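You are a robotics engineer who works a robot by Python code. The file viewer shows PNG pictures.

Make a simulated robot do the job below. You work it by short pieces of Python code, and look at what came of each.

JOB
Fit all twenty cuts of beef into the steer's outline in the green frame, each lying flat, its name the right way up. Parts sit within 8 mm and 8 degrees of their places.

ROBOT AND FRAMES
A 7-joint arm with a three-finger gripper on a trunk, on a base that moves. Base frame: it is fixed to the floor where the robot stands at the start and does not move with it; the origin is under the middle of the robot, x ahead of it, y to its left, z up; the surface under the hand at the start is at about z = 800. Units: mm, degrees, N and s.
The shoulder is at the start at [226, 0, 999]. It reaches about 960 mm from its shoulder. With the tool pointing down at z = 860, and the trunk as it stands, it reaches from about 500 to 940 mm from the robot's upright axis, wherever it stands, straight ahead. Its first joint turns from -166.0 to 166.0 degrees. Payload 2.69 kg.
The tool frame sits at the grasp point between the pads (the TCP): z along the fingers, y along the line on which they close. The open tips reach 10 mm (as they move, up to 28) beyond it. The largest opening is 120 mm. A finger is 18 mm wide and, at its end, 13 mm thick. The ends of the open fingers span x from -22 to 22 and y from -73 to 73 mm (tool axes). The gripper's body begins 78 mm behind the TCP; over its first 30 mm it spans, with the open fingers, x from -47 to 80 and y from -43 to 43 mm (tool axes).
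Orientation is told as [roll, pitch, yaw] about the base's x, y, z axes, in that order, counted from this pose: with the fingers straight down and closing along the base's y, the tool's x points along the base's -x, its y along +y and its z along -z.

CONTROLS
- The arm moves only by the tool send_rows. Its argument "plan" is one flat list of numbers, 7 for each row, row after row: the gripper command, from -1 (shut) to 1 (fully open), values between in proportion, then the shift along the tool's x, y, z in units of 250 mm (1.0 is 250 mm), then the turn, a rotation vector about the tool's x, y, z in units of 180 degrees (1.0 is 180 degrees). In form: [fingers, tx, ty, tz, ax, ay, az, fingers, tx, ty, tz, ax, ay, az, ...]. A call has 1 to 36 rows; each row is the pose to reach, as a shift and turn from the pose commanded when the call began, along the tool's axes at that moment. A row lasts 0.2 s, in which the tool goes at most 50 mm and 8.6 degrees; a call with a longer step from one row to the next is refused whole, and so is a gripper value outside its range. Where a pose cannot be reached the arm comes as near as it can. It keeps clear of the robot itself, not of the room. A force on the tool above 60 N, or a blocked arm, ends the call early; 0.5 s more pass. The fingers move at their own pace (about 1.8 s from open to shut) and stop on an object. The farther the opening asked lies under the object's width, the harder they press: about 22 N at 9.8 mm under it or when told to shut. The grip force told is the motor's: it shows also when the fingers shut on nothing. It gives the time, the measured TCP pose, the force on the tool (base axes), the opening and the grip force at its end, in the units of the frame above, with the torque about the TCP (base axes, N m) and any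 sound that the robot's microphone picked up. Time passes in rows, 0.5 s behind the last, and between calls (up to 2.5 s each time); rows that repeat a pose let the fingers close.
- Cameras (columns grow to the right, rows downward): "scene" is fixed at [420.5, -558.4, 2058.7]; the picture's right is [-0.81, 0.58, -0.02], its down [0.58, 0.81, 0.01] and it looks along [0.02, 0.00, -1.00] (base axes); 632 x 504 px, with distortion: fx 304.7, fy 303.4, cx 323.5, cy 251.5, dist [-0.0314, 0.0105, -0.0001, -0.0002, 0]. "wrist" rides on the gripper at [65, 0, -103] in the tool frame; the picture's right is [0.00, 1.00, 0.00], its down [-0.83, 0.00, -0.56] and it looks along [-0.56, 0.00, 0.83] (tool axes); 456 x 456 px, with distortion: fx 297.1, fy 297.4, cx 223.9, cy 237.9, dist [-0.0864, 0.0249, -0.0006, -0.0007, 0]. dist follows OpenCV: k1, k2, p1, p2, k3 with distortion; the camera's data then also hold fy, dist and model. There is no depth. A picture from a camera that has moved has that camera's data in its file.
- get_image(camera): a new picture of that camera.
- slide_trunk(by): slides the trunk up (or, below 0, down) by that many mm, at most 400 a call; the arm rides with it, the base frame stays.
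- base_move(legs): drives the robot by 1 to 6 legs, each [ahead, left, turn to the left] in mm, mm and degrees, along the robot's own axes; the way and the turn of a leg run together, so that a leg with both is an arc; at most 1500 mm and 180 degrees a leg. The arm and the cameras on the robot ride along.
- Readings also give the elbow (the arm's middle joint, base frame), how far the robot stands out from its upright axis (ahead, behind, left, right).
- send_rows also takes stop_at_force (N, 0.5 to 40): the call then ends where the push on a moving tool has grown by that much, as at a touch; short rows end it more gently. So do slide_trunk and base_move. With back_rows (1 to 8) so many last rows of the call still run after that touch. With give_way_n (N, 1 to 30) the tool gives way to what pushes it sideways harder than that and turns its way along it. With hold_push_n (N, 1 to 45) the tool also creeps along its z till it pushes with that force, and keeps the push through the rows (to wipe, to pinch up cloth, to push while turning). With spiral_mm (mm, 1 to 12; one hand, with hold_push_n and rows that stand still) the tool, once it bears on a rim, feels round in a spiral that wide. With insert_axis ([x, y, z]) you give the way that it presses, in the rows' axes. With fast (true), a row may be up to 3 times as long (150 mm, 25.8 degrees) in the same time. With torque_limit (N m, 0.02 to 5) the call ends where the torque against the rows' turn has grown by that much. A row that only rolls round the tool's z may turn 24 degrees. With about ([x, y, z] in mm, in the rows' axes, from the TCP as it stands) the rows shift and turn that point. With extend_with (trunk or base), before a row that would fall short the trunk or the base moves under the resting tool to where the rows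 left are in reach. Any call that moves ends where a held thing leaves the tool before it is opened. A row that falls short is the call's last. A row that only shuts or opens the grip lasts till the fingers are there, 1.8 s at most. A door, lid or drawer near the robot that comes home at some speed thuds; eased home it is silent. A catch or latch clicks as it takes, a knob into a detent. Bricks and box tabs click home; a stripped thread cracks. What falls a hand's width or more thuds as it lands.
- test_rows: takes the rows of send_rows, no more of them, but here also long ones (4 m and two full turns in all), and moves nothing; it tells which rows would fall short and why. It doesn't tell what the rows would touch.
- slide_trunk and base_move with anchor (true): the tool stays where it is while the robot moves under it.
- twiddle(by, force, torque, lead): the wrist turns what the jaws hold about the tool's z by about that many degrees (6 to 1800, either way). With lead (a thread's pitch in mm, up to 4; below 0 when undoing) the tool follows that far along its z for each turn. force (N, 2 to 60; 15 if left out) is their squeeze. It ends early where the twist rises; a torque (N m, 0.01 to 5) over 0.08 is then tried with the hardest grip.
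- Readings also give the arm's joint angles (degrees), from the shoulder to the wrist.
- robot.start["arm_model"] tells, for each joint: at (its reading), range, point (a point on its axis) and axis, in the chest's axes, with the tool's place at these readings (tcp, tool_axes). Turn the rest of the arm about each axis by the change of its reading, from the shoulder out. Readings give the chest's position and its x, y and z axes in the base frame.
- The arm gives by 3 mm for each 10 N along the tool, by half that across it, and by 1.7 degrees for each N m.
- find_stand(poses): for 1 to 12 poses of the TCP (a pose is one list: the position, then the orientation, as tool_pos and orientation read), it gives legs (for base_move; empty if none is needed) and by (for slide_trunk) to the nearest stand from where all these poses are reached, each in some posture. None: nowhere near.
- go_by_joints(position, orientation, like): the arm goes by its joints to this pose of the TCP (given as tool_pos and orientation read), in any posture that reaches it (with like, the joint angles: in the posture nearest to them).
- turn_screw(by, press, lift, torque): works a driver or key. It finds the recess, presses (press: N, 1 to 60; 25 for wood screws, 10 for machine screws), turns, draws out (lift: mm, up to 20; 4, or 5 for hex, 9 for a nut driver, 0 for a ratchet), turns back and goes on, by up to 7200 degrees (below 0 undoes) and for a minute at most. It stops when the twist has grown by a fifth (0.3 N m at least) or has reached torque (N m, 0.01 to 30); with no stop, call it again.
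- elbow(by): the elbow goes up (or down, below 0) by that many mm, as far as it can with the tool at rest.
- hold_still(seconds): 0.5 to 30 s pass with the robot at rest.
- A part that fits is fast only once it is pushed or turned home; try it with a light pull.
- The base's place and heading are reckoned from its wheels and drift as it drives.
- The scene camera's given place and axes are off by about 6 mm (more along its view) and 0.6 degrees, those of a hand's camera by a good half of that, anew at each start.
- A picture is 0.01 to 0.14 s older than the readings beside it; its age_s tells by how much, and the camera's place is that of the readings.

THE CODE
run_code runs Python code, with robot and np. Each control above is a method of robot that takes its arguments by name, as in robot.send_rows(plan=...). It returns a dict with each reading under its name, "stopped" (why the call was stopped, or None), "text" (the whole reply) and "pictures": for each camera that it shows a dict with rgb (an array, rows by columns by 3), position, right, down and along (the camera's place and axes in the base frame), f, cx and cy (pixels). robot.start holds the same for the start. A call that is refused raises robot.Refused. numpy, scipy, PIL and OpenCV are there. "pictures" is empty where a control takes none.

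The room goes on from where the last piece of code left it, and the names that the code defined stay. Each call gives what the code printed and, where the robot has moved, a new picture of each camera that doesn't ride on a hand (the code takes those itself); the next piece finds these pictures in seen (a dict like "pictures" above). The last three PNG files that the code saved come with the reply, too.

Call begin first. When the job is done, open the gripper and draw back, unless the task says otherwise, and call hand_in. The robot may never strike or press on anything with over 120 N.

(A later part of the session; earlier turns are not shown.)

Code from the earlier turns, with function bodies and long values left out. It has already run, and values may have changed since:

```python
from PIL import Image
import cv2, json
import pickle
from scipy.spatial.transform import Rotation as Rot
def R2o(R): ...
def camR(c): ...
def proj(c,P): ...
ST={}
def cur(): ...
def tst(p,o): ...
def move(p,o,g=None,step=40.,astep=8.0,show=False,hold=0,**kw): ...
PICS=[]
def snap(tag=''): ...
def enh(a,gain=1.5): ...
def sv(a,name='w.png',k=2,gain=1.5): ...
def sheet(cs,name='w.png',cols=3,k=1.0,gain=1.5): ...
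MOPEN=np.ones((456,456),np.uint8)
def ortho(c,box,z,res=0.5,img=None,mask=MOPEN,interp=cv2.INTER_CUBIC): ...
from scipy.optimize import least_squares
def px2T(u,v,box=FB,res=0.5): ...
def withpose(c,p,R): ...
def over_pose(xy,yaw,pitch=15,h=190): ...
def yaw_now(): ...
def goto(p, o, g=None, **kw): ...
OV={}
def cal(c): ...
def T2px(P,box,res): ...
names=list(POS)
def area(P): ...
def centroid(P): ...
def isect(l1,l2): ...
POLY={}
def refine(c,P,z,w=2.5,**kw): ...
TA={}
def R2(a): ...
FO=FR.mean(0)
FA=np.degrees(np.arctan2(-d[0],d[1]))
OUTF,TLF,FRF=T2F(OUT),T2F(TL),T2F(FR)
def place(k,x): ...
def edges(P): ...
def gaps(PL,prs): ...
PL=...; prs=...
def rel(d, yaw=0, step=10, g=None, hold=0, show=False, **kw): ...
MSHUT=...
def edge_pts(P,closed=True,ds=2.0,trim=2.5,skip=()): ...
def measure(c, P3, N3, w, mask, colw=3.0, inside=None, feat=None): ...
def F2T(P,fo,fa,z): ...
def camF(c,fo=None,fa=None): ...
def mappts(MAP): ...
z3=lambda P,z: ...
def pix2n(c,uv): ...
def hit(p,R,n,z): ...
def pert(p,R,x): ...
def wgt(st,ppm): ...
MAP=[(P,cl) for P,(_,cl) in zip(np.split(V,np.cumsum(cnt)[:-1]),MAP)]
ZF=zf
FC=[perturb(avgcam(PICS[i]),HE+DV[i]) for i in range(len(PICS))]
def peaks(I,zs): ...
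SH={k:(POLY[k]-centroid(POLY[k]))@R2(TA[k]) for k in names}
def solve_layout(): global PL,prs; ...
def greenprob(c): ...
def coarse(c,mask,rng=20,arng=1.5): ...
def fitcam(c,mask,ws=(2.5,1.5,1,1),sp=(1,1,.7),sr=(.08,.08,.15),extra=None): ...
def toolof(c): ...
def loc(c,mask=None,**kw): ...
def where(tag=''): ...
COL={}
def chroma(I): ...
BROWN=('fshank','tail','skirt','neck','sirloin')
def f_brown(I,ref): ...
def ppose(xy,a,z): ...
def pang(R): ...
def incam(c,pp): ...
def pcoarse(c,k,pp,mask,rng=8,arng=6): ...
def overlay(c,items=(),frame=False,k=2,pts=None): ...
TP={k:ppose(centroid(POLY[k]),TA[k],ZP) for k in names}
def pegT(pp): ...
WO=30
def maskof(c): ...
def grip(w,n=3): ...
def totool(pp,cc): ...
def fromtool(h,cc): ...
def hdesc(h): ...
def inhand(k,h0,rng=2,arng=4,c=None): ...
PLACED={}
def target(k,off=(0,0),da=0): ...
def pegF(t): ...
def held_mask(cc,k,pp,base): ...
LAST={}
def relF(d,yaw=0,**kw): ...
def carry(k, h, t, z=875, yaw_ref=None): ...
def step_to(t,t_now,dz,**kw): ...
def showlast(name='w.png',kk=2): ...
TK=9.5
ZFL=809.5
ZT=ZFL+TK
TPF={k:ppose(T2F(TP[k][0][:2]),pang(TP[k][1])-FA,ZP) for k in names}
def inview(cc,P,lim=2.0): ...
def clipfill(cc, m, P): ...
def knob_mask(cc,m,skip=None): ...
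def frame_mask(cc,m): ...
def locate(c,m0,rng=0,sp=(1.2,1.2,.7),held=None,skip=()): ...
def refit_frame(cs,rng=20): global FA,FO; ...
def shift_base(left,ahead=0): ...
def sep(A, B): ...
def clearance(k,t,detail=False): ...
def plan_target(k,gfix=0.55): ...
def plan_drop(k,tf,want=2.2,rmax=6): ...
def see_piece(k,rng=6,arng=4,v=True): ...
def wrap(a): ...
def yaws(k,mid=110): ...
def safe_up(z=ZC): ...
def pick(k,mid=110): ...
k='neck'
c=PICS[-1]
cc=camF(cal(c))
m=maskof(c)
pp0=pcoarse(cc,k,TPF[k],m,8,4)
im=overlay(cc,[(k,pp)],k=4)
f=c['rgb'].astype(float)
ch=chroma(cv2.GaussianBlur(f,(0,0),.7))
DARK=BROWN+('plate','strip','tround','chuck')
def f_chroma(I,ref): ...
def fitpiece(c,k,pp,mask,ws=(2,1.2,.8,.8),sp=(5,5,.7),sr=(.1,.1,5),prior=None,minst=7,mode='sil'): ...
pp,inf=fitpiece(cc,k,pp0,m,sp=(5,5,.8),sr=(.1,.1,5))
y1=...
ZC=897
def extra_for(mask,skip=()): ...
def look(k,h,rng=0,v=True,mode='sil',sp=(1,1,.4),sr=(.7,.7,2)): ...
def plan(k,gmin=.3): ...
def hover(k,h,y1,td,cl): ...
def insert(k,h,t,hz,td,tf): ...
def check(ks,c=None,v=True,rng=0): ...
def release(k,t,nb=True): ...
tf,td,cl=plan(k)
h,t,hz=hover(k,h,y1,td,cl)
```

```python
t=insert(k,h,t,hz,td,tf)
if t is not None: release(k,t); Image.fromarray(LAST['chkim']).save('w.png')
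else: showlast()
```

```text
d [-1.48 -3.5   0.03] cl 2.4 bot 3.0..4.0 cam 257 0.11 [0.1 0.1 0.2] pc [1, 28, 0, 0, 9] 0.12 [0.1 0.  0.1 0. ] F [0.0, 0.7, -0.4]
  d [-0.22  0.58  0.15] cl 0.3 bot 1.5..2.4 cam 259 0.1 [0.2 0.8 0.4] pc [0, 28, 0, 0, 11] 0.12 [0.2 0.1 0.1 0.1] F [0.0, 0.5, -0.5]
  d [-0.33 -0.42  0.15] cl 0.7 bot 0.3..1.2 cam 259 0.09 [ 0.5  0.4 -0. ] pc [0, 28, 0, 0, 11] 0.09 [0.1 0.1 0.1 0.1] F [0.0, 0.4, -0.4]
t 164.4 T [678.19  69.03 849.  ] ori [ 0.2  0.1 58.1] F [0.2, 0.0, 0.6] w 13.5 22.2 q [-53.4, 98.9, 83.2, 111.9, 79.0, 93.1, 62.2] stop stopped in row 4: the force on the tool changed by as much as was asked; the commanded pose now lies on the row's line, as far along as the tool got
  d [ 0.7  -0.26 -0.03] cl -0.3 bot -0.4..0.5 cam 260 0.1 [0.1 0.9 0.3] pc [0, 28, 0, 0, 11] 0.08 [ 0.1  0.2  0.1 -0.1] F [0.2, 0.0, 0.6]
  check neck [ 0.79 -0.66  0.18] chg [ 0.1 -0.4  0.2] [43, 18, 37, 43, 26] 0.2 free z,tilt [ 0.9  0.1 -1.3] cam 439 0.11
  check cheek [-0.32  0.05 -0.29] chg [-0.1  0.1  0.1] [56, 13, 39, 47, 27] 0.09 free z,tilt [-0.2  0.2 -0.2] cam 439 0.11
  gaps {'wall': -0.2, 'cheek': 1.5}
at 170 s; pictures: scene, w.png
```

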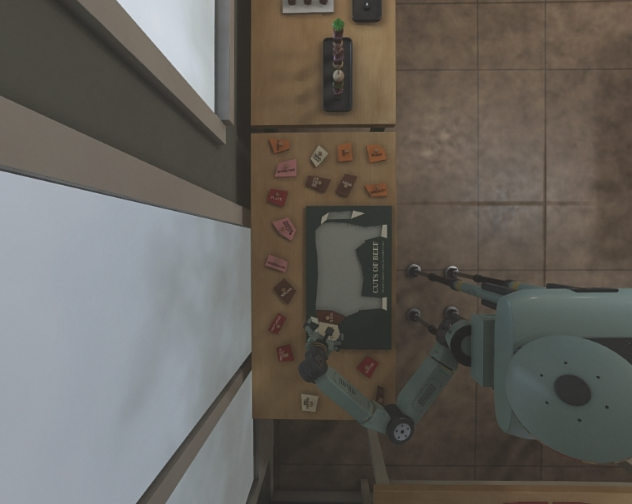

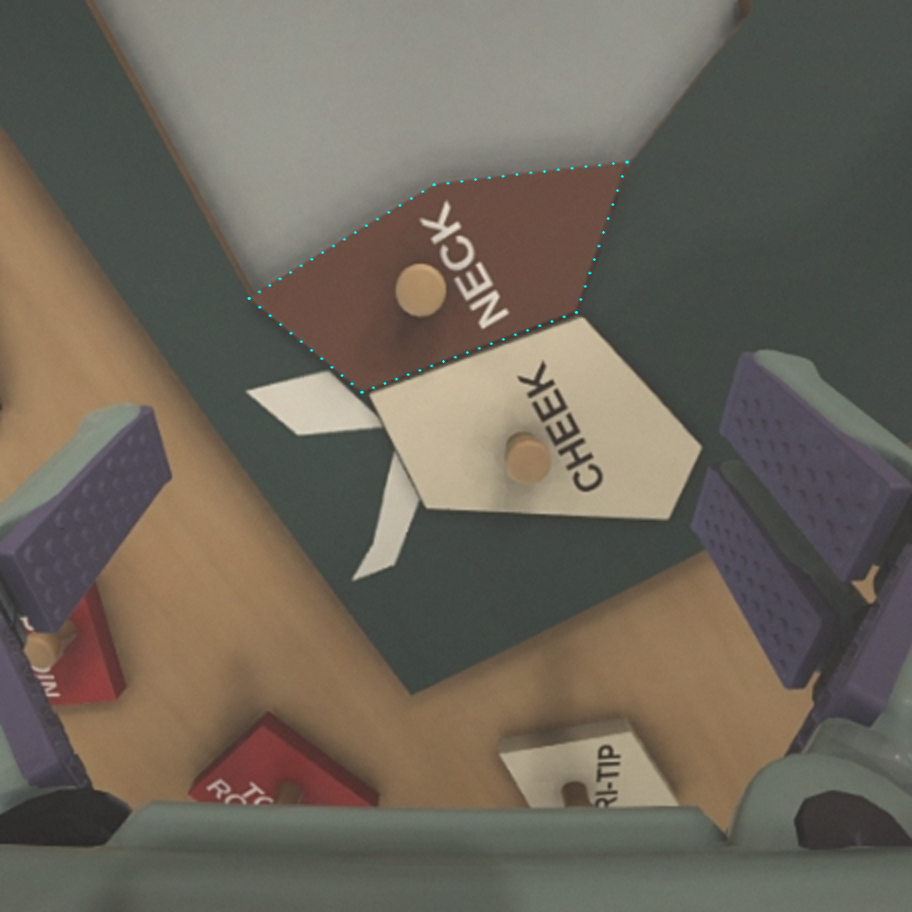

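```python
def intrusion(k,t,tf):
    # how far the cut juts past its planned line on the sides where cuts are still to come
    worst=-9; A,B=place(k,t),place(k,tf)
    for a,i,b,j,_,_ in prs:
        if a==k and b in names and b not in PLACED: e=i
        elif b==k and a not in PLACED: e=j
        else: continue
        e2=(e+1)%len(B); d=B[e2]-B[e]; n=np.array([d[1],-d[0]])/np.linalg.norm(d)
        worst=max(worst,(A[e]-B[e])@n,(A[e2]-B[e2])@n)
    return worst
LK=dict(mode='far',sp=(.5,.5,.3),sr=(.4,.4,2))
def insert(k,h,t,hz,td,tf):
    r=step_to(t+(td-t)*.5,t,2.0-hz,step=0.7,stop_at_force=3,hold=1)
    t,hz=look(k,h,**LK)
    if hz>5: print('NOT IN'); return None
    for it in range(7):
        intr=intrusion(k,t,tf); err=np.abs(t[:2]-tf[:2]).max()
        if intr<.35+.05*it and err<1.2+.1*it and LAST['bot'].min()<1.1+.1*it: break
        r=step_to(t+(tf-t)*(1 if it==0 else .8),t,min(0,0.5-LAST['bot'].min()),step=0.5,stop_at_force=3,hold=1)
        t,hz=look(k,h,**LK)
    print('  intrusion %.2f'%intrusion(k,t,tf))
    if hz>2.8: print('NOT DOWN'); return None
    return t
def do(kk,mid=110):
    global k,h,t,hz,td,tf,y1,cl
    k=kk; tf,td,cl=plan(k); h,y1=pick(k,mid); h,t,hz=hover(k,h,y1,td,cl); a=overlay(LAST['cc'],[(k,LAST['pp'])],True)
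    t=insert(k,h,t,hz,td,tf)
    if t is None: showlast(); raise RuntimeError('insert failed')
    release(k,t); sheet([a,LAST['chkim']],k+'.png',cols=2,k=.7,gain=1)
do('chuck')
```

```text
plan chuck final [0.42 0.37 0.12] drop [-1.58 -1.38  0.12] clear 2.24
err 3.7 0.4 t 171.5 T [520.07 279.79 898.3 ] ori [ 0.4 -0.2 91.9] F [-0.4, -0.1, 1.0] w 29.5 0.0 q [-99.1, 101.6, 72.1, 129.7, 69.6, 96.2, 54.2] stop None
pick chuck yaws 92 128 [-99.1, 101.6, 72.1, 129.7, 69.6, 96.2, 54.2]
  chuck peg-tcp [  1.09  -3.32 -87.79] moved [-0.5 -0.7 -1.2] 0.0 n [12, 34, 42, 30] 0.06
  chuck peg-tcp [ -0.39   0.54 -54.27] moved [0.3 0.1 0. ] 0.0 n [9, 34, 37, 23] 0.09
  chuck peg-tcp [ -1.34  -0.59 -35.21] moved [-0.1 -0.3 -0.8] -0.0 n [9, 34, 27, 23] 0.06
  chuck peg-tcp [  0.24   0.08 -31.  ] moved [ 0.3 -0.3 -0.5] 0.0 n [10, 29, 28, 22] 0.06
  width 13.6 22.2 [0.3, -0.1, 0.0]
  in hand peg [-0.09  0.64 30.74] ang -130.40 tilt(x,y) [-0.25  0.15] [7, 34, 40, 15] 0.04 turn -1.7
  d [-3.42 -1.71 -0.08] cl 2.5 bot 47.7..48.5 cam 401 0.14 [-0.7 -2.5 -0.2] pc [7, 34, 35, 15] 0.04 [-0.1  0.1 -0.1 -0.2] F [0.7, -0.4, -0.3]
  d [-0.72 -1.28 -0.37] cl 1.4 bot 31.5..33.0 cam 373 0.13 [ 0.3 -0.6 -0.4] pc [7, 34, 40, 15] 0.07 [ 0.2  0.1  0.1 -0.4] F [0.4, -0.2, -0.4]
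  d [-1.25 -1.01  0.25] cl 1.9 bot 17.2..18.7 cam 342 0.11 [ 0.1 -0.1 -0.3] pc [7, 34, 42, 13] 0.06 [ 0.3  0.1  0.1 -0.3] F [-0.8, 0.2, -0.1]
  d [-1.05 -1.09  0.2 ] cl 1.8 bot 14.1..15.8 cam 329 0.11 [ 0.1  0.2 -0.5] pc [7, 34, 41, 15] 0.07 [ 0.   0.   0.1 -0. ] F [-0.3, -0.4, -0.1]
  d [-2.1  -1.71  0.3 ] cl 2.7 bot 11.6..13.1 cam 327 0.11 [ 0.2 -0.  -0.5] pc [7, 34, 41, 14] 0.06 [-0.  -0.   0.1  0.1] F [0.4, -0.2, 0.7]
  d [-1.23 -1.81  0.23] cl 1.9 bot 2.1..3.6 cam 303 0.1 [ 1.  -0.4  0.6] pc [7, 0, 0, 15] 0.06 [-0. -0.  0. -0.] F [0.2, -0.1, -0.1]
  d [-0.28  0.23  0.28] cl 0.7 bot 0.8..2.5 cam 300 0.1 [0.6 0.4 0. ] pc [7, 0, 0, 15] 0.06 [-0.1  0.   0.   0. ] F [-0.1, -0.3, -0.1]
  d [0.24 0.25 0.29] cl 0.5 bot 0.4..2.0 cam 289 0.1 [ 0.5  0.8 -0.3] pc [7, 0, 0, 15] 0.09 [-0.1  0.   0.   0. ] F [1.1, 0.4, -0.4]
  intrusion 0.31
err 3.3 0.1 t 198.0 T [666.58  35.99 901.6 ] ori [  0.1  15.  130. ] F [-0.3, 1.0, -0.8] w 119.7 0.0 q [-60.6, 104.1, 77.3, 119.8, 74.5, 79.0, -12.0] stop None
  check chuck [-0.1   0.07 -0.04] chg [-0.3 -0.2 -0.3] [46, 34, 42, 43] 0.13 free z,tilt [-0.1  0.  -0.8] cam 433 0.13
  check neck [ 1.08 -1.06  0.22] chg [ 0.3 -0.4  0. ] [42, 7, 0, 0, 25] 0.26 free z,tilt [ 1.9 -0.   1.1] cam 433 0.13
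  gaps {'wall': 1.0, 'neck': 0.6}
at 198 s; pictures: scene, chuck.png
```

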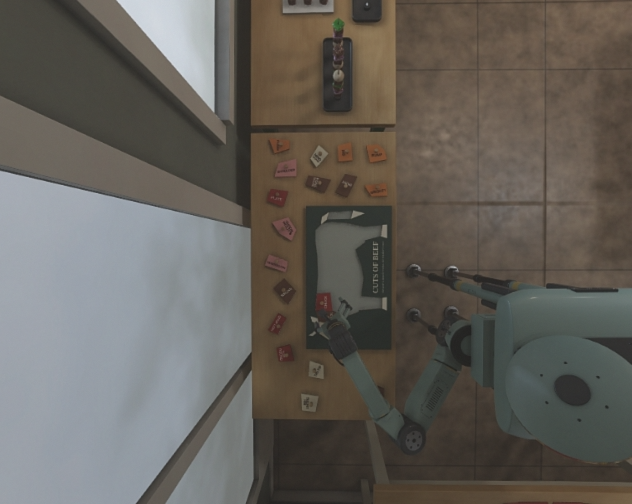

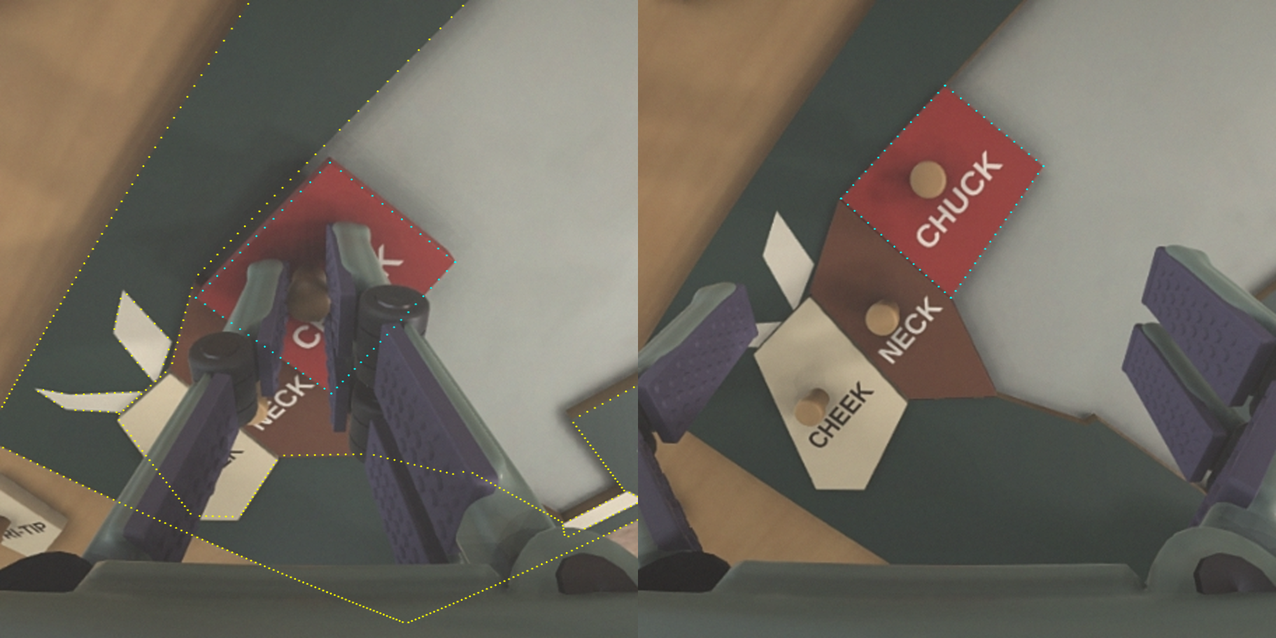

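```python
c=[c for c in PICS if c['tag']=='chk'][-2]; cc,inf,m=locate(c,MOPEN,skip=['neck'])
P0=place('neck',PLACED['neck']); P1,e=refine(cc,P0,ZT,1.0); print(np.linalg.norm(np.roll(P1,-1,0)-P1,axis=1)-np.linalg.norm(np.roll(P0,-1,0)-P0,axis=1),area(P1)-area(P0),e)
TV=[]
for dx,yaw in[((0,0),90),((0,45),90),((0,-45),90)]:
    xy=F2T([PL['tail'][:2]+dx],FO,FA,0)[0]; p,o=over_pose(xy,yaw,pitch=20,h=190); goto(p,o,hold=3); c=snap('tailpocket'); cc,inf,m=locate(c,MOPEN); TV.append(cc); print(inf['n'],inf['rms'])
box=(-30,100,-290,-220); ims=[]
for cc in TV:
    o=enh(ortho(cc,box,ZF,.125)[0],1.8); 
    for q in T2px(TLF,box,.125): cv2.circle(o,(int(round(q[0])),int(round(q[1]))),2,(255,0,0),-1)
    ims.append(o)
sheet(ims,cols=3,k=1,gain=1)
```

```text
[-1.68  1.49 -0.84  0.77  1.56] 86.25527786898965 [np.float64(0.0004023066354950089), np.float64(0.08396119564015275), np.float64(0.042555896421240524), np.float64(0.028626462711514186), np.float64(5.098710718363063e-15)]
451 0.10349556167608139
509 0.08330168585355734
err 3.9 0.2 t 203.0 T [ 617.21 -364.43  883.8 ] ori [ 0.  19.8 90. ] F [0.7, -0.3, 0.0] w 119.7 0.0 q [-2.1, 102.1, 86.8, 90.4, 77.6, 73.3, 0.8] stop None
433 0.1374760936986368
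at 203 s; pictures: scene, w.png
```

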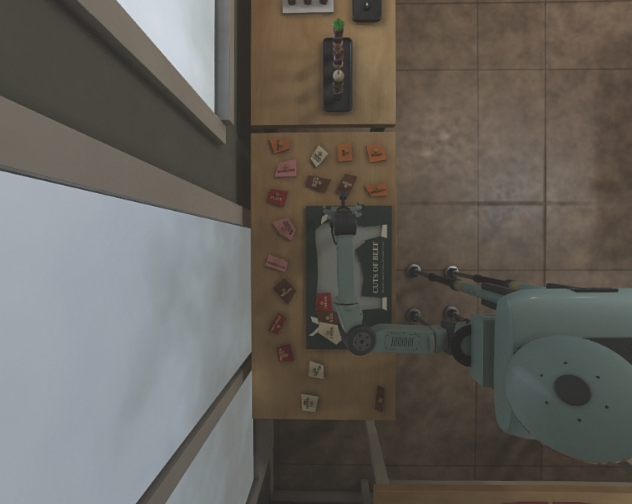

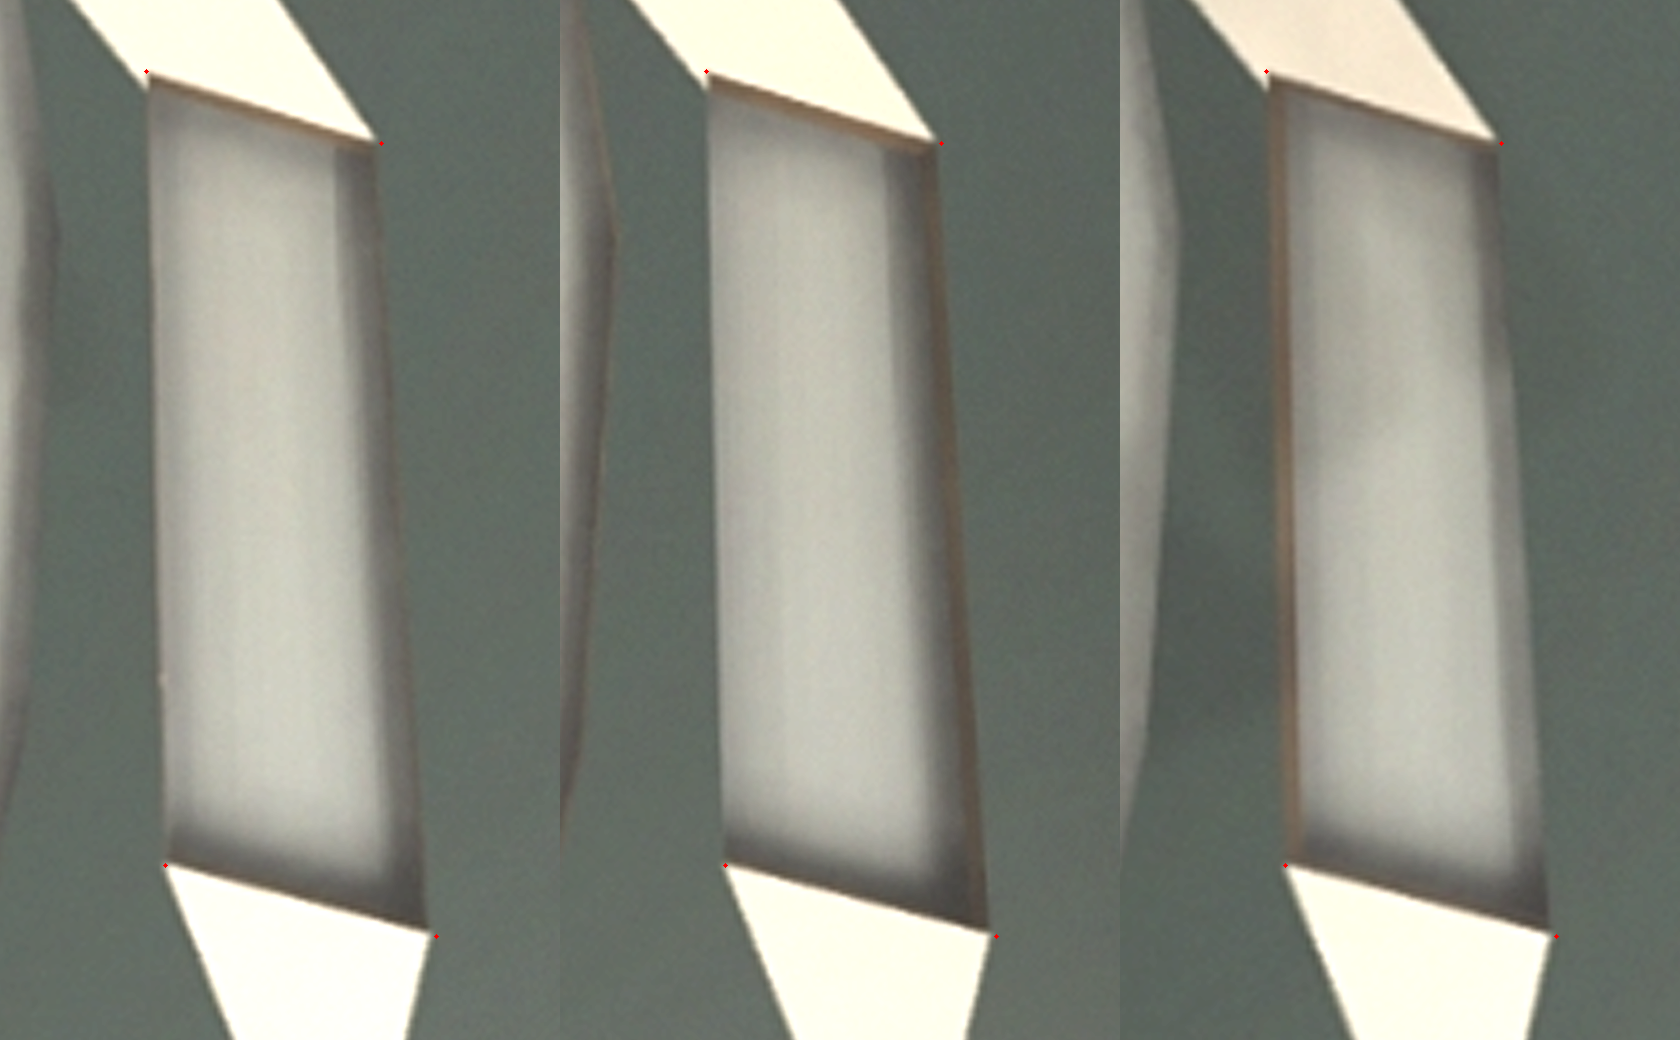

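```python
Q=np.array([px2T(u,v,box,.125) for u,v in[(149,72),(376,143),(429,934),(166,864)]])  # clockwise: normals point into the pocket
def line_from(cs,a,b,**kw):
    P,Nn,_,fr=edge_pts(np.array([a,b]),False,ds=1,trim=3); S=[];O=[]
    for cc in cs:
        off,st,ok,ppm=measure(cc,z3(P,ZF),z3(Nn,0),1.0,MOPEN,**kw); ok&=st>9; S+=list(fr[ok]); O+=list(off[ok])
        print('   ',ok.sum(),np.median(off[ok]).round(2) if ok.any() else None,end='')
    S,O=np.array(S),np.array(O); x=least_squares(lambda x:x[0]*(1-S)+x[1]*S-O,[0,0],loss='cauchy',f_scale=.1).x; print(x)
    return a+Nn[0]*x[0],b+Nn[0]*x[1]
ls=[line_from(TV,Q[0],Q[1]),line_from(TV[1:],Q[1],Q[2]),line_from(TV,Q[2],Q[3]),line_from(TV,Q[3],Q[0])]
Qn=np.array([isect(ls[i-1],ls[i]) for i in range(4)]); print(Qn-MAP[1][0])
MAP[1]=(Qn,True); TLF=Qn[::-1].copy(); MP,MN,MI0,MI1,MFR=mappts(MAP)
k='tail'; TC=[]
goto([600,0,920],[0,10,120])
for yaw in(90,180):
    xy=F2T([TPF[k][0][:2]],FO,FA,0)[0]; p,o=over_pose(xy,yaw,pitch=20,h=185); print(tst(p,o)['text'][:80]); goto(p,o,hold=3); TC.append(camF(cal(snap('tailov'))))
ims=[]
for cc in TC:
    pp,inf=fitpiece(cc,k,pcoarse(cc,k,TPF[k],MOPEN,4,2),MOPEN,sp=(5,5,.01)); print(inf['ne'],inf['rms'])
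    o=enh(ortho(incam(cc,pp),(-65,65,-25,25),0,.125)[0],2.4)
    for q in T2px(SH[k],(-65,65,-25,25),.125): cv2.circle(o,(int(round(q[0])),int(round(q[1]))),2,(0,255,0),-1)
    ims.append(o)
sheet(ims,cols=2,gain=1)
```

```text
24 -0.05    24 0.02    24 -0.01[ 0.   -0.03]
    94 0.02    85 0.01[0.   0.03]
    29 0.07    29 0.04    29 0.04[0.08 0.01]
    93 -0.24    92 -0.33    94 -0.39[-0.31 -0.32]
[[-0.32 -0.1 ]
 [-3.31 -0.18]
 [ 0.39  0.17]
 [ 0.17  0.04]]
err 3.6 0.5 t 205.6 T [600.25   1.24 916.6 ] ori [ -0.1  10.4 119.8] F [0.5, 0.8, -1.0] w 119.7 0.1 q [-57.7, 106.5, 72.6, 126.3, 68.8, 83.5, -12.2] stop None
every row is in reach
err 3.1 0.4 t 208.8 T [468.1 443.2 877.8] ori [ 0.4 19.9 90.1] F [0.1, 0.2, 0.2] w 119.7 0.0 q [-113.1, 95.2, 80.5, 104.4, 62.4, 100.3, 94.2] stop None
would fall short: row 3 (row 3: the arm would meet the robot's body; short by 4.
err 22.8 58.3 t 210.8 T [457.05 435.1  877.  ] ori [  0.1  19.9 121.7] F [0.4, 0.0, 0.6] w 119.7 0.0 q [-119.9, 91.1, 71.5, 111.6, 63.8, 97.7, 61.0] stop None
[36, 15, 52, 18] 0.27
[40, 14, 58, 18] 0.22
at 211 s; pictures: scene, w.png
```

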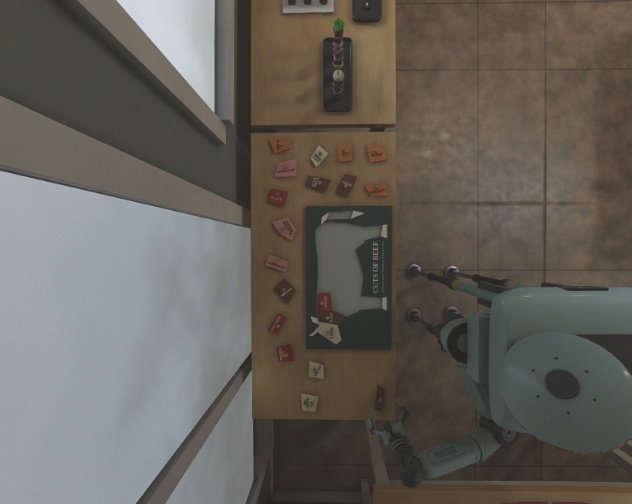

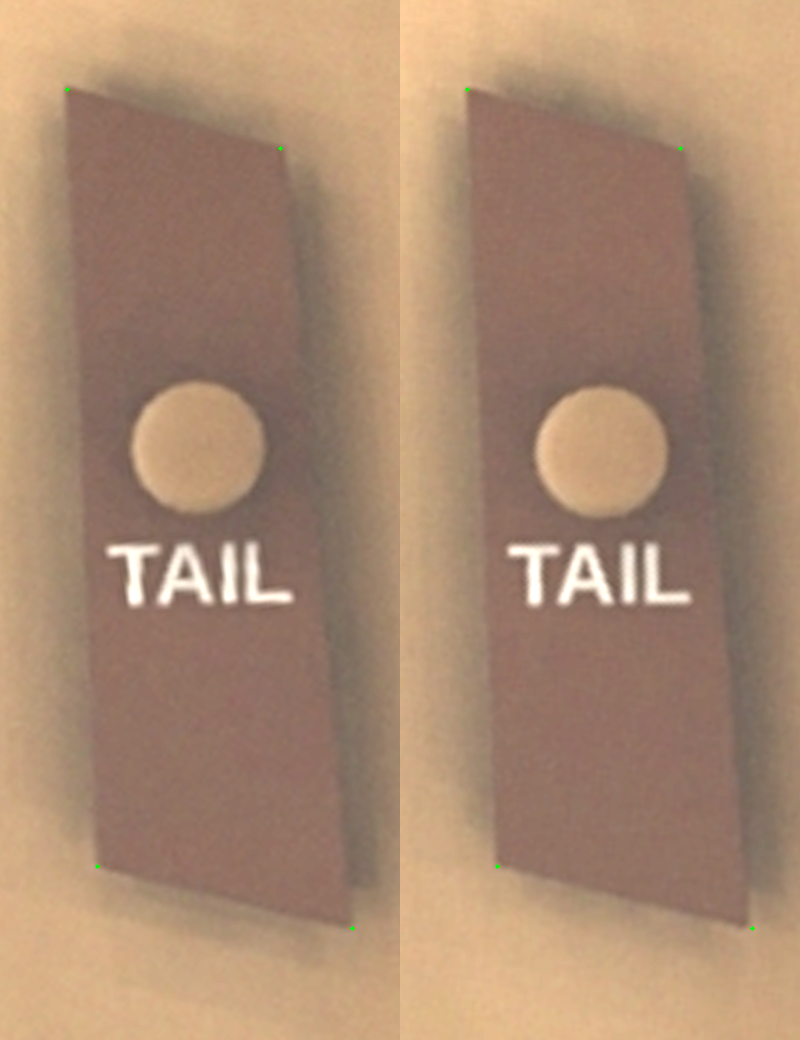

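```python
_goto=goto
def goto(p,o,g=None,**kw):
    y0=yaw_now(); p0,Ra=cur(); legs=[(p,o)]
    if abs(o[2]-y0)>150: o0=R2o(Ra); legs=[((p0+np.array(p))/2,[0,(o0[1]+o[1])/2,(y0+o[2])/2]),(p,o)]
    for pp_,oo in legs:
        tx=tst(pp_,oo)['text']
        if 'every row' not in tx: raise RuntimeError(tx)
        r=move(pp_,oo,g,**kw)
        if r['stopped']: raise RuntimeError(r['stopped'])
    return r
def reshape(k,views,mask=MOPEN):
    S=SH[k]; P,Nn,ei,fr=edge_pts(S,ds=1); rows=[]
    for cc,pp in views:
        ci=incam(cc,pp); off,st,ok,ppm=measure(ci,z3(P,0),z3(Nn,0),1.2,mask,colw=1.5,feat=f_brown if k in BROWN else None)
        ok&=(st>7)&(((ci['position'][:2]-P)*Nn).sum(1)<3); rows.append(np.c_[ei,fr,off][ok])
    A=np.vstack(rows); ls=[]
    for i,(a,b) in enumerate(edges(S)):
        s=A[A[:,0]==i]; d=(b-a)/np.linalg.norm(b-a); n=np.array([d[1],-d[0]])
        x=least_squares(lambda x:np.r_[x[0]*(1-s[:,1])+x[1]*s[:,1]-s[:,2],x*.05],[0,0],loss='cauchy',f_scale=.15).x; ls.append((a+n*x[0],b+n*x[1])); print('  edge',i,len(s),x)
    return np.array([isect(ls[i-1],ls[i]) for i in range(len(S))])
vw=[(cc,fitpiece(cc,k,pcoarse(cc,k,TPF[k],MOPEN,4,2),MOPEN,sp=(5,5,.01))[0]) for cc in TC]
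SH['tail']=reshape('tail',vw)
pt=[p for p in prs if p[0]=='tail']
s=least_squares(lambda x:(gaps({**PL,'tail':x[:3]},pt)-x[3]).ravel(),np.r_[PL['tail'],.7]); print(s.x,PL['tail'],gaps({**PL,'tail':s.x[:3]},pt)); PL['tail']=s.x[:3]
print(clearance('tail',PL['tail']))
for kk in('fshank','skirt','sirloin'):
    cc=FC[OV[kk][0]['i']]; pp,inf=fitpiece(cc,kk,TP[kk],MOPEN,sp=(5,5,.01)); print(kk,inf['ne'],inf['rms']); SH[kk]=reshape(kk,[(cc,pp)])
c=[c for c in PICS if c['tag']=='chk'][-2]; cc,inf,m=locate(c,MOPEN,skip=['neck']); t=PLACED['neck']; print('neck'); SH['neck']=reshape('neck',[(cc,ppose(t,t[2],ZT))])
```

```text
edge 0 157 [-0.29  0.25]
  edge 1 45 [-0.24  0.3 ]
  edge 2 177 [ 0.12 -0.06]
  edge 3 54 [-0.11  0.2 ]
[  35.65 -254.95   -1.03    0.77] [  35.54 -255.29   -0.95] [[0.78 0.93]
 [0.73 0.64]
 [0.82 0.89]
 [0.78 0.6 ]]
0.5913331045275686
fshank [37, 60, 21, 41] 0.17
  edge 0 55 [ 0.2  -0.14]
  edge 1 89 [-0.18  0.21]
  edge 2 35 [ 0.13 -0.15]
  edge 3 80 [ 0.39 -0.2 ]
skirt [58, 31, 54, 21] 0.09
  edge 0 88 [0.01 0.03]
  edge 1 46 [-0.04  0.01]
  edge 2 80 [ 0.03 -0.01]
  edge 3 49 [ 0.1  -1.11]
sirloin [40, 44, 36, 44] 0.15
  edge 0 60 [-0.05  0.06]
  edge 1 66 [-0.06  0.03]
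  edge 2 56 [-0.03  0.05]
  edge 3 83 [ 0.06 -0.12]
neck
  edge 0 71 [0.04 0.05]
  edge 1 42 [0.6  0.23]
  edge 2 55 [0.06 0.16]
  edge 3 64 [-0.04  0.26]
  edge 4 42 [0.38 0.2 ]
at 211 s; pictures: none, as the robot has not moved
```

```python
SH['skirt']=(POLY['skirt']-centroid(POLY['skirt']))@R2(TA['skirt'])
k='tail'; tf=td=PL['tail'].copy(); cl=clearance(k,td)
h,y1=pick(k,115); a=LAST['pickim']
goto([620,200,ZC],[0,0,110])
h,t,hz=hover(k,h,y1,td,cl)
sheet([a,overlay(LAST['cc'],[(k,LAST['pp'])],True)],cols=2,k=.8,gain=1)
```

```text
pick tail yaws 66 164 [-115.6, 103.9, 72.2, 119.5, 68.9, 98.0, 105.9]
  tail peg-tcp [  0.74   0.72 -88.48] moved [ 0.7 -0.8 -0.9] 0.1 n [22, 11, 56, 10] 0.18
  tail peg-tcp [ -0.36  -0.34 -52.37] moved [ 0.6  0.2 -0.9] -0.1 n [18, 12, 51, 10] 0.17
  tail peg-tcp [  0.94  -0.43 -37.43] moved [-0.1  1.4 -1.3] -0.0 n [10, 11, 41, 11] 0.21
  tail peg-tcp [ -0.38   1.06 -30.56] moved [-0.3  1.2 -1.6] 0.0 n [16, 15, 38, 10] 0.19
  width 13.5 21.6 [-0.5, 0.2, 0.1]
  in hand peg [ 0.58  0.48 29.89] ang -163.67 tilt(x,y) [ 0.31 -0.24] [0, 10, 33, 0] 0.06 turn 1.5
  d [-0.16  0.36  0.12] cl 0.3 bot 47.4..48.3 cam 277 0.13 [0.6 0.7 0.1] pc [12, 16, 33, 0] 0.07 [-0.  -0.1  0.1  0.2] F [0.0, 0.1, -0.6]
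  d [0.87 0.73 0.1 ] cl 0.0 bot 32.0..32.8 cam 263 0.13 [-1.2  0.7  0.2] pc [12, 15, 33, 0] 0.11 [0.1 0.  0.1 0.3] F [-0.6, 0.7, -0.1]
  d [-0.46  0.79  0.21] cl -0.2 bot 17.9..18.8 cam 249 0.12 [ 0.1  0.8 -0.6] pc [12, 11, 33, 1] 0.13 [-0.2  0.   0.2  0.4] F [-0.2, 0.7, -0.5]
  d [1.   0.45 0.22] cl -0.1 bot 14.2..15.4 cam 252 0.12 [-0.1  0.5  0.5] pc [12, 11, 33, 1] 0.1 [ 0.3 -0.   0.1  0. ] F [0.5, 0.4, 0.5]
  d [ 0.04 -0.58 -0.34] cl 0.1 bot 12.2..13.2 cam 250 0.12 [-0.   0.6 -0.1] pc [12, 10, 33, 0] 0.12 [ 0.4 -0.   0.2 -0.1] F [-0.5, -0.6, 0.0]
  d [-0.03 -0.18  0.21] cl 0.4 bot 12.0..13.1 cam 246 0.12 [-0.6  0.5 -0.2] pc [12, 13, 33, 1] 0.11 [ 0.2 -0.   0.1  0. ] F [0.6, -0.5, -0.1]
at 231 s; pictures: scene, w.png
```

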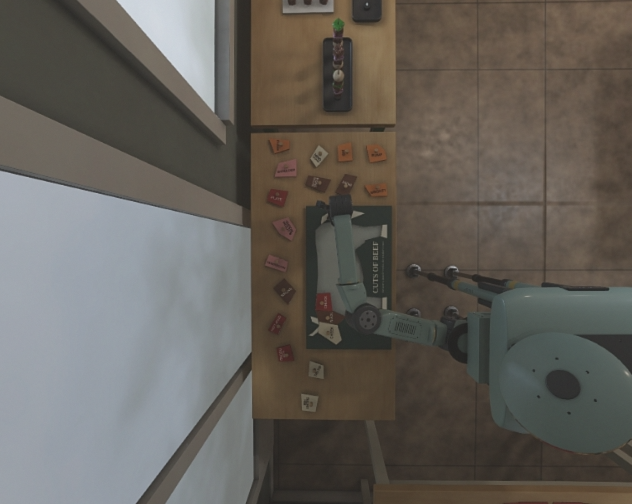

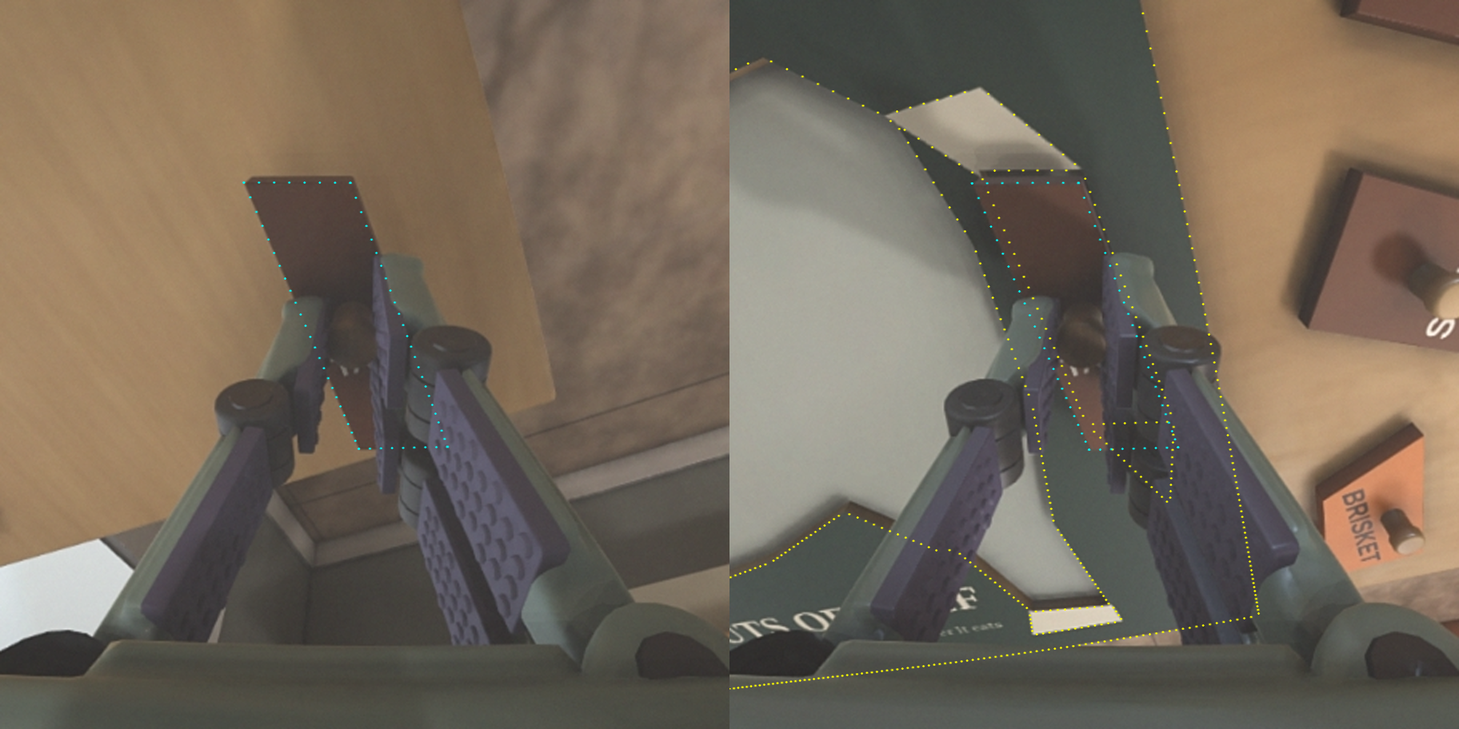

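```python
def creep(k,h,t,td,rim,need,tries=8):
    # come down to just over the rim, settle there, then go in
    for it in range(tries):
        b=LAST['bot'].min()
        if b<rim+2.0 and clearance(k,t)>=need: break
        r=step_to(t+(td-t)*.8,t,float(np.clip(rim+1.2-b,-2.5,0 if b>rim+.3 else .8)),step=.8,hold=2,stop_at_force=2.5)
        t,hz=look(k,h)
    r=step_to(t+(td-t)*.3,t,rim-3.2-LAST['bot'].mean(),step=.6,stop_at_force=2.5,hold=1)
    t,hz=look(k,h,**LK); return t,hz,r
t,hz,r=creep(k,h,t,td,6.7,.33); showlast()
```

```text
d [-0.13 -0.15  0.21] cl 0.4 bot 9.6..10.7 cam 255 0.11 [-0.4  1.3  0.1] pc [12, 10, 33, 1] 0.11 [ 0.1 -0.   0.2 -0. ] F [-0.6, 0.2, -1.0]
  d [-0.55  0.45 -0.32] cl -0.2 bot 7.3..8.1 cam 243 0.11 [-0.8  1.1 -0.1] pc [12, 7, 33, 1] 0.13 [-0.2  0.   0.2 -0. ] F [-0.5, 0.2, -0.3]
  d [-0.54 -0.65  0.12] cl 0.1 bot 7.1..8.0 cam 241 0.12 [-0.2  0.3 -0.6] pc [12, 4, 33, 1] 0.15 [-0.2  0.   0.  -0.1] F [-0.3, -0.1, -0.3]
  d [0.95 0.37 0.3 ] cl -0.0 bot 8.0..9.1 cam 240 0.11 [-0.9  0.7  0.5] pc [12, 7, 32, 1] 0.13 [0.2 0.  0.2 0.1] F [-1.0, 0.5, -0.7]
  d [ 0.35  0.39 -0.19] cl 0.3 bot 6.8..8.1 cam 244 0.12 [-0.1  1.1 -0.4] pc [12, 4, 33, 1] 0.11 [ 0.1 -0.   0.1  0.1] F [-1.2, 0.7, 0.9]
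  d [-0.77 -0.76 -0.27] cl -0.1 bot 7.9..8.8 cam 250 0.12 [-0.6  0.5 -1.3] pc [12, 11, 33, 1] 0.12 [0.1 0.  0.2 0. ] F [0.4, 0.3, -0.2]
  d [-1.11  0.29  0.16] cl -0.5 bot 7.7..8.4 cam 234 0.11 [-0.6  0.4 -0. ] pc [11, 6, 30, 1] 0.26 [-0.3  0.   0.  -0.1] F [-0.5, -0.2, -0.3]
  d [0.09 0.19 0.28] cl 0.4 bot 8.7..9.5 cam 248 0.11 [-0.2  0.8 -0.4] pc [12, 6, 32, 1] 0.12 [-0.1  0.   0.2  0.1] F [-0.3, 0.5, 0.7]
  d [0.33 0.02 0.14] cl 0.4 bot 2.5..3.4 cam 239 0.12 [ 0.2  0.3 -0.9] pc [0, 0, 33, 1] 0.1 [0.  0.  0.  0.4] F [0.6, -0.3, -1.3]
at 242 s; pictures: scene, w.png
```

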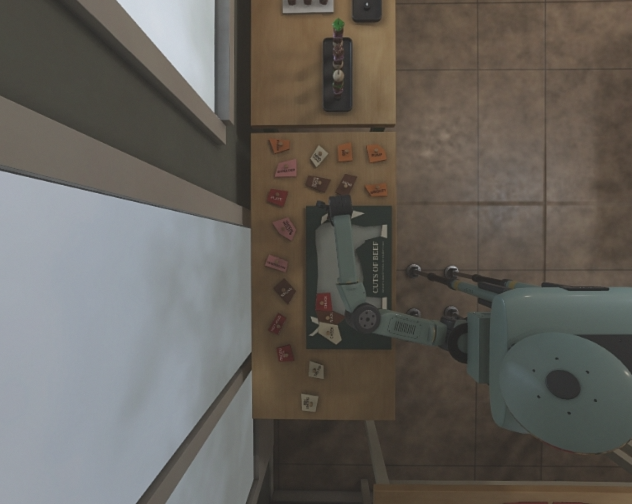

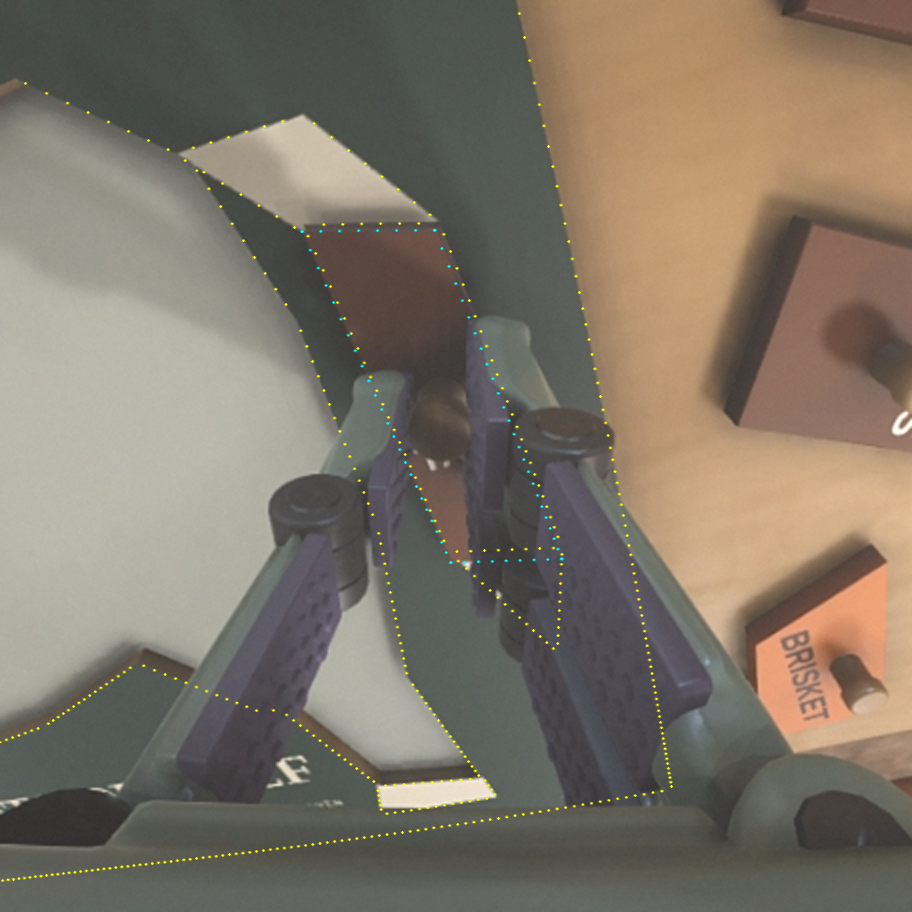

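```python
r=rel([0,0,-3.0],step=.5,stop_at_force=2.5,hold=1); t,hz=look(k,h,**LK)
release(k,t); Image.fromarray(LAST['chkim']).save('w.png')
```

```text
d [0.75 0.08 0.3 ] cl 0.1 bot -0.9..0.1 cam 230 0.12 [ 0.1  1.3 -0.3] pc [0, 0, 33, 1] 0.08 [ 0.1  0.  -0.   0.6] F [-0.6, 1.7, 0.3]
  check tail [ 0.17 -0.41  0.57] chg [-0.6 -0.5  0.3] [39, 16, 30, 18] 0.43 free z,tilt [ 2.1  0.  -7.2] cam 484 0.14
  gaps {'wall': 0.1}
at 248 s; pictures: scene, w.png
```

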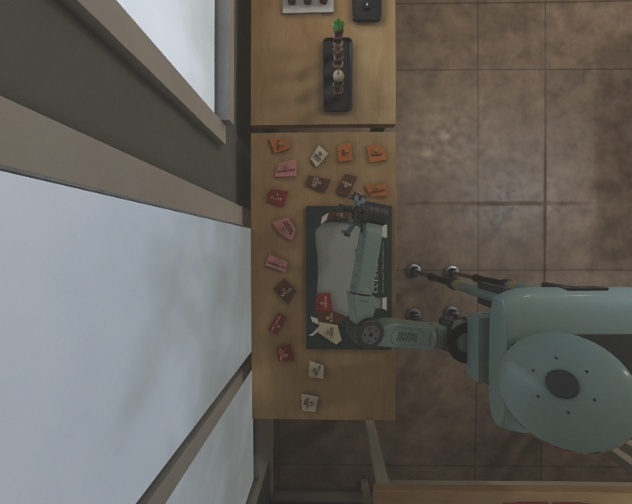

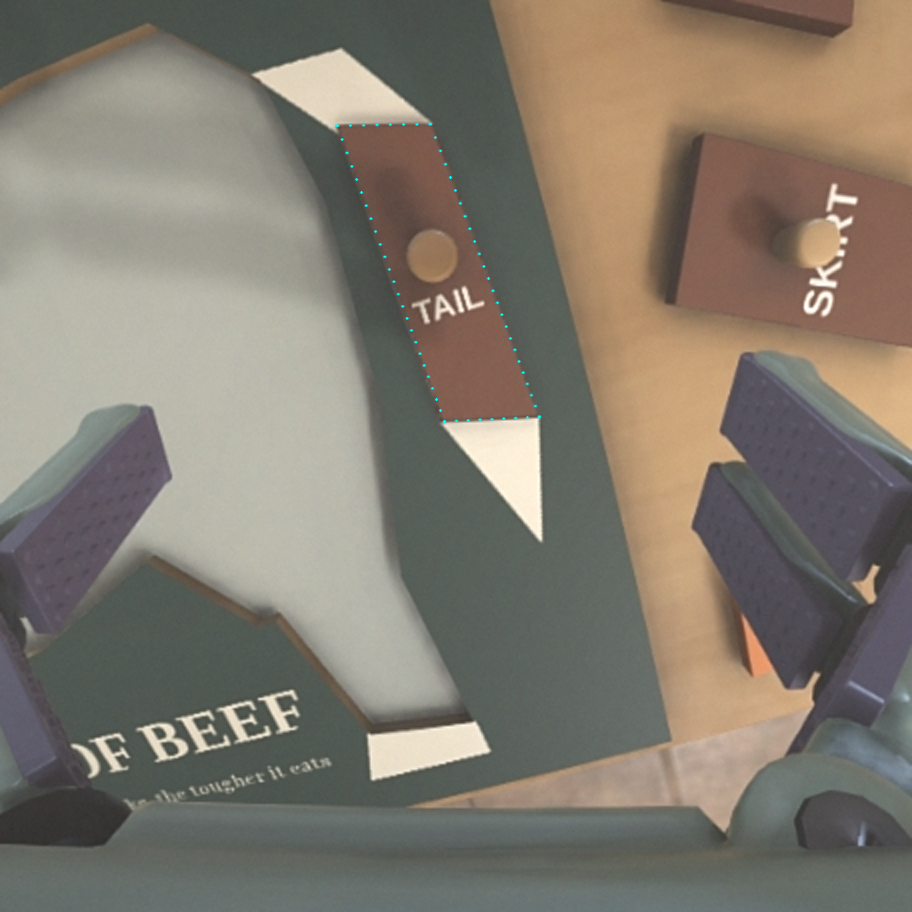

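```python
xy=F2T([PL['tail'][:2]+[0,-85]],FO,FA,0)[0]
goto([xy[0],xy[1],885],[0,0,90],hold=3); c=snap('side'); cc,inf,m=locate(c,MOPEN,skip=['tail'])
t=PL['tail']+[.17,-.3,.4]
im=overlay(cc,[('tail',ppose(t,t[2],ZT))],k=5); Image.fromarray(im[1150:1700,550:1700]).save('w.png'); sv(c['rgb'][230:340,110:340],'z.png',5,1.8)
```

```text
at 251 s; pictures: scene, w.png, z.png
```

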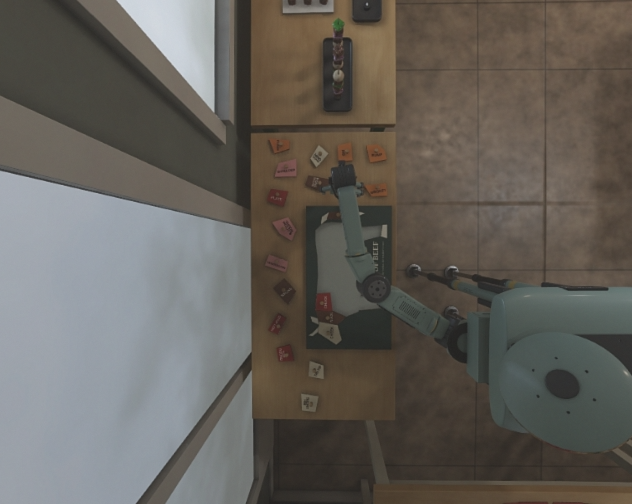

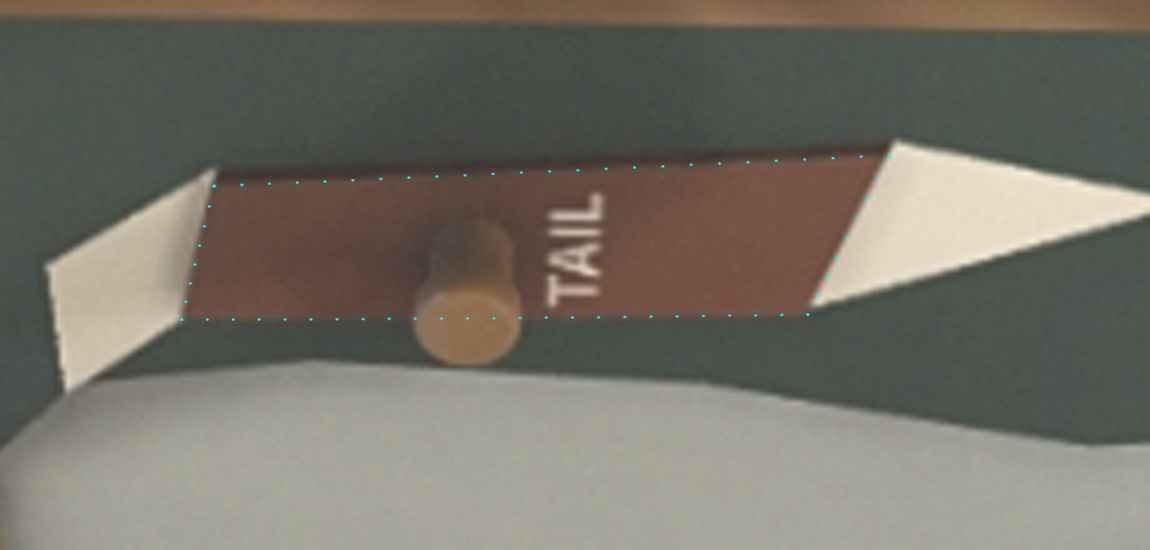

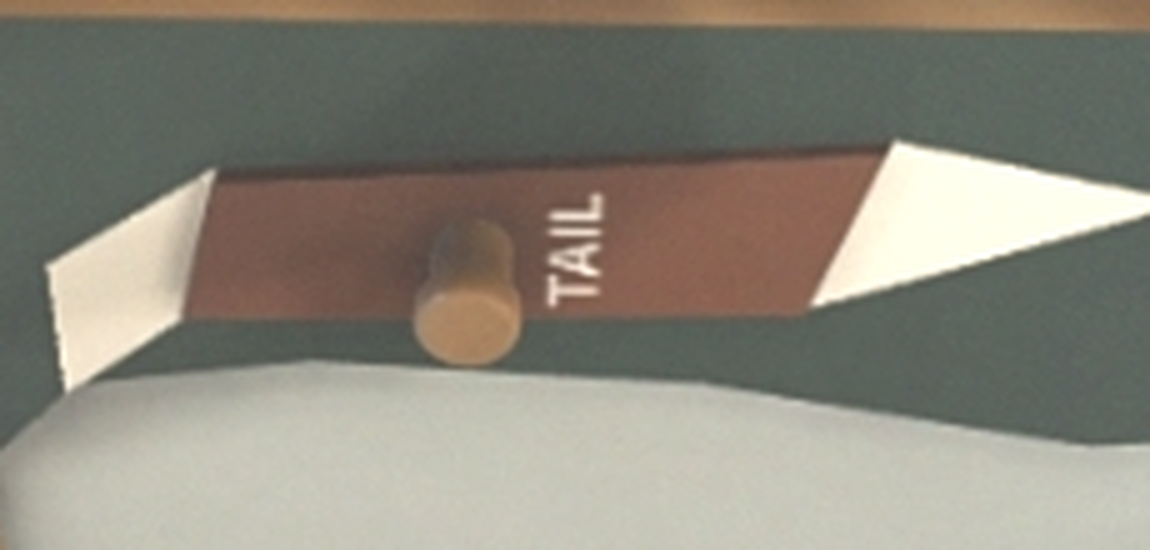

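```python
PLACED['tail']=t.copy()
goto([640,50,950],[0,0,100])
shift_base(-470)
cs=[]
for p,o in[([620,-300,940],[0,0,100]),([620,-120,940],[0,0,100])]:
    goto(p,o,hold=2); cs.append(snap('reloc'))
cc=refit_frame(cs); Image.fromarray(overlay(cc,[],True)).save('w.png')
```

```text
t 258.3 T [ 634.58 -429.26  951.3 ] ori [ 0.   0.1 99. ] F [0.2, 0.4, -0.1] w 119.7 0.1 q [-53.0, 107.1, 68.2, 110.6, 65.7, 103.2, 15.9] stop None
[-215.9, -294.9, -36.5]
  n 648 0.21 ang -1.34 [590.93 -98.32] dz -0.4
  n 397 0.2 ang -1.29 [591.74 -97.69] dz 0.1
frame [591.29 -98.  ] -1.315624223055118
at 261 s; pictures: scene, w.png
```

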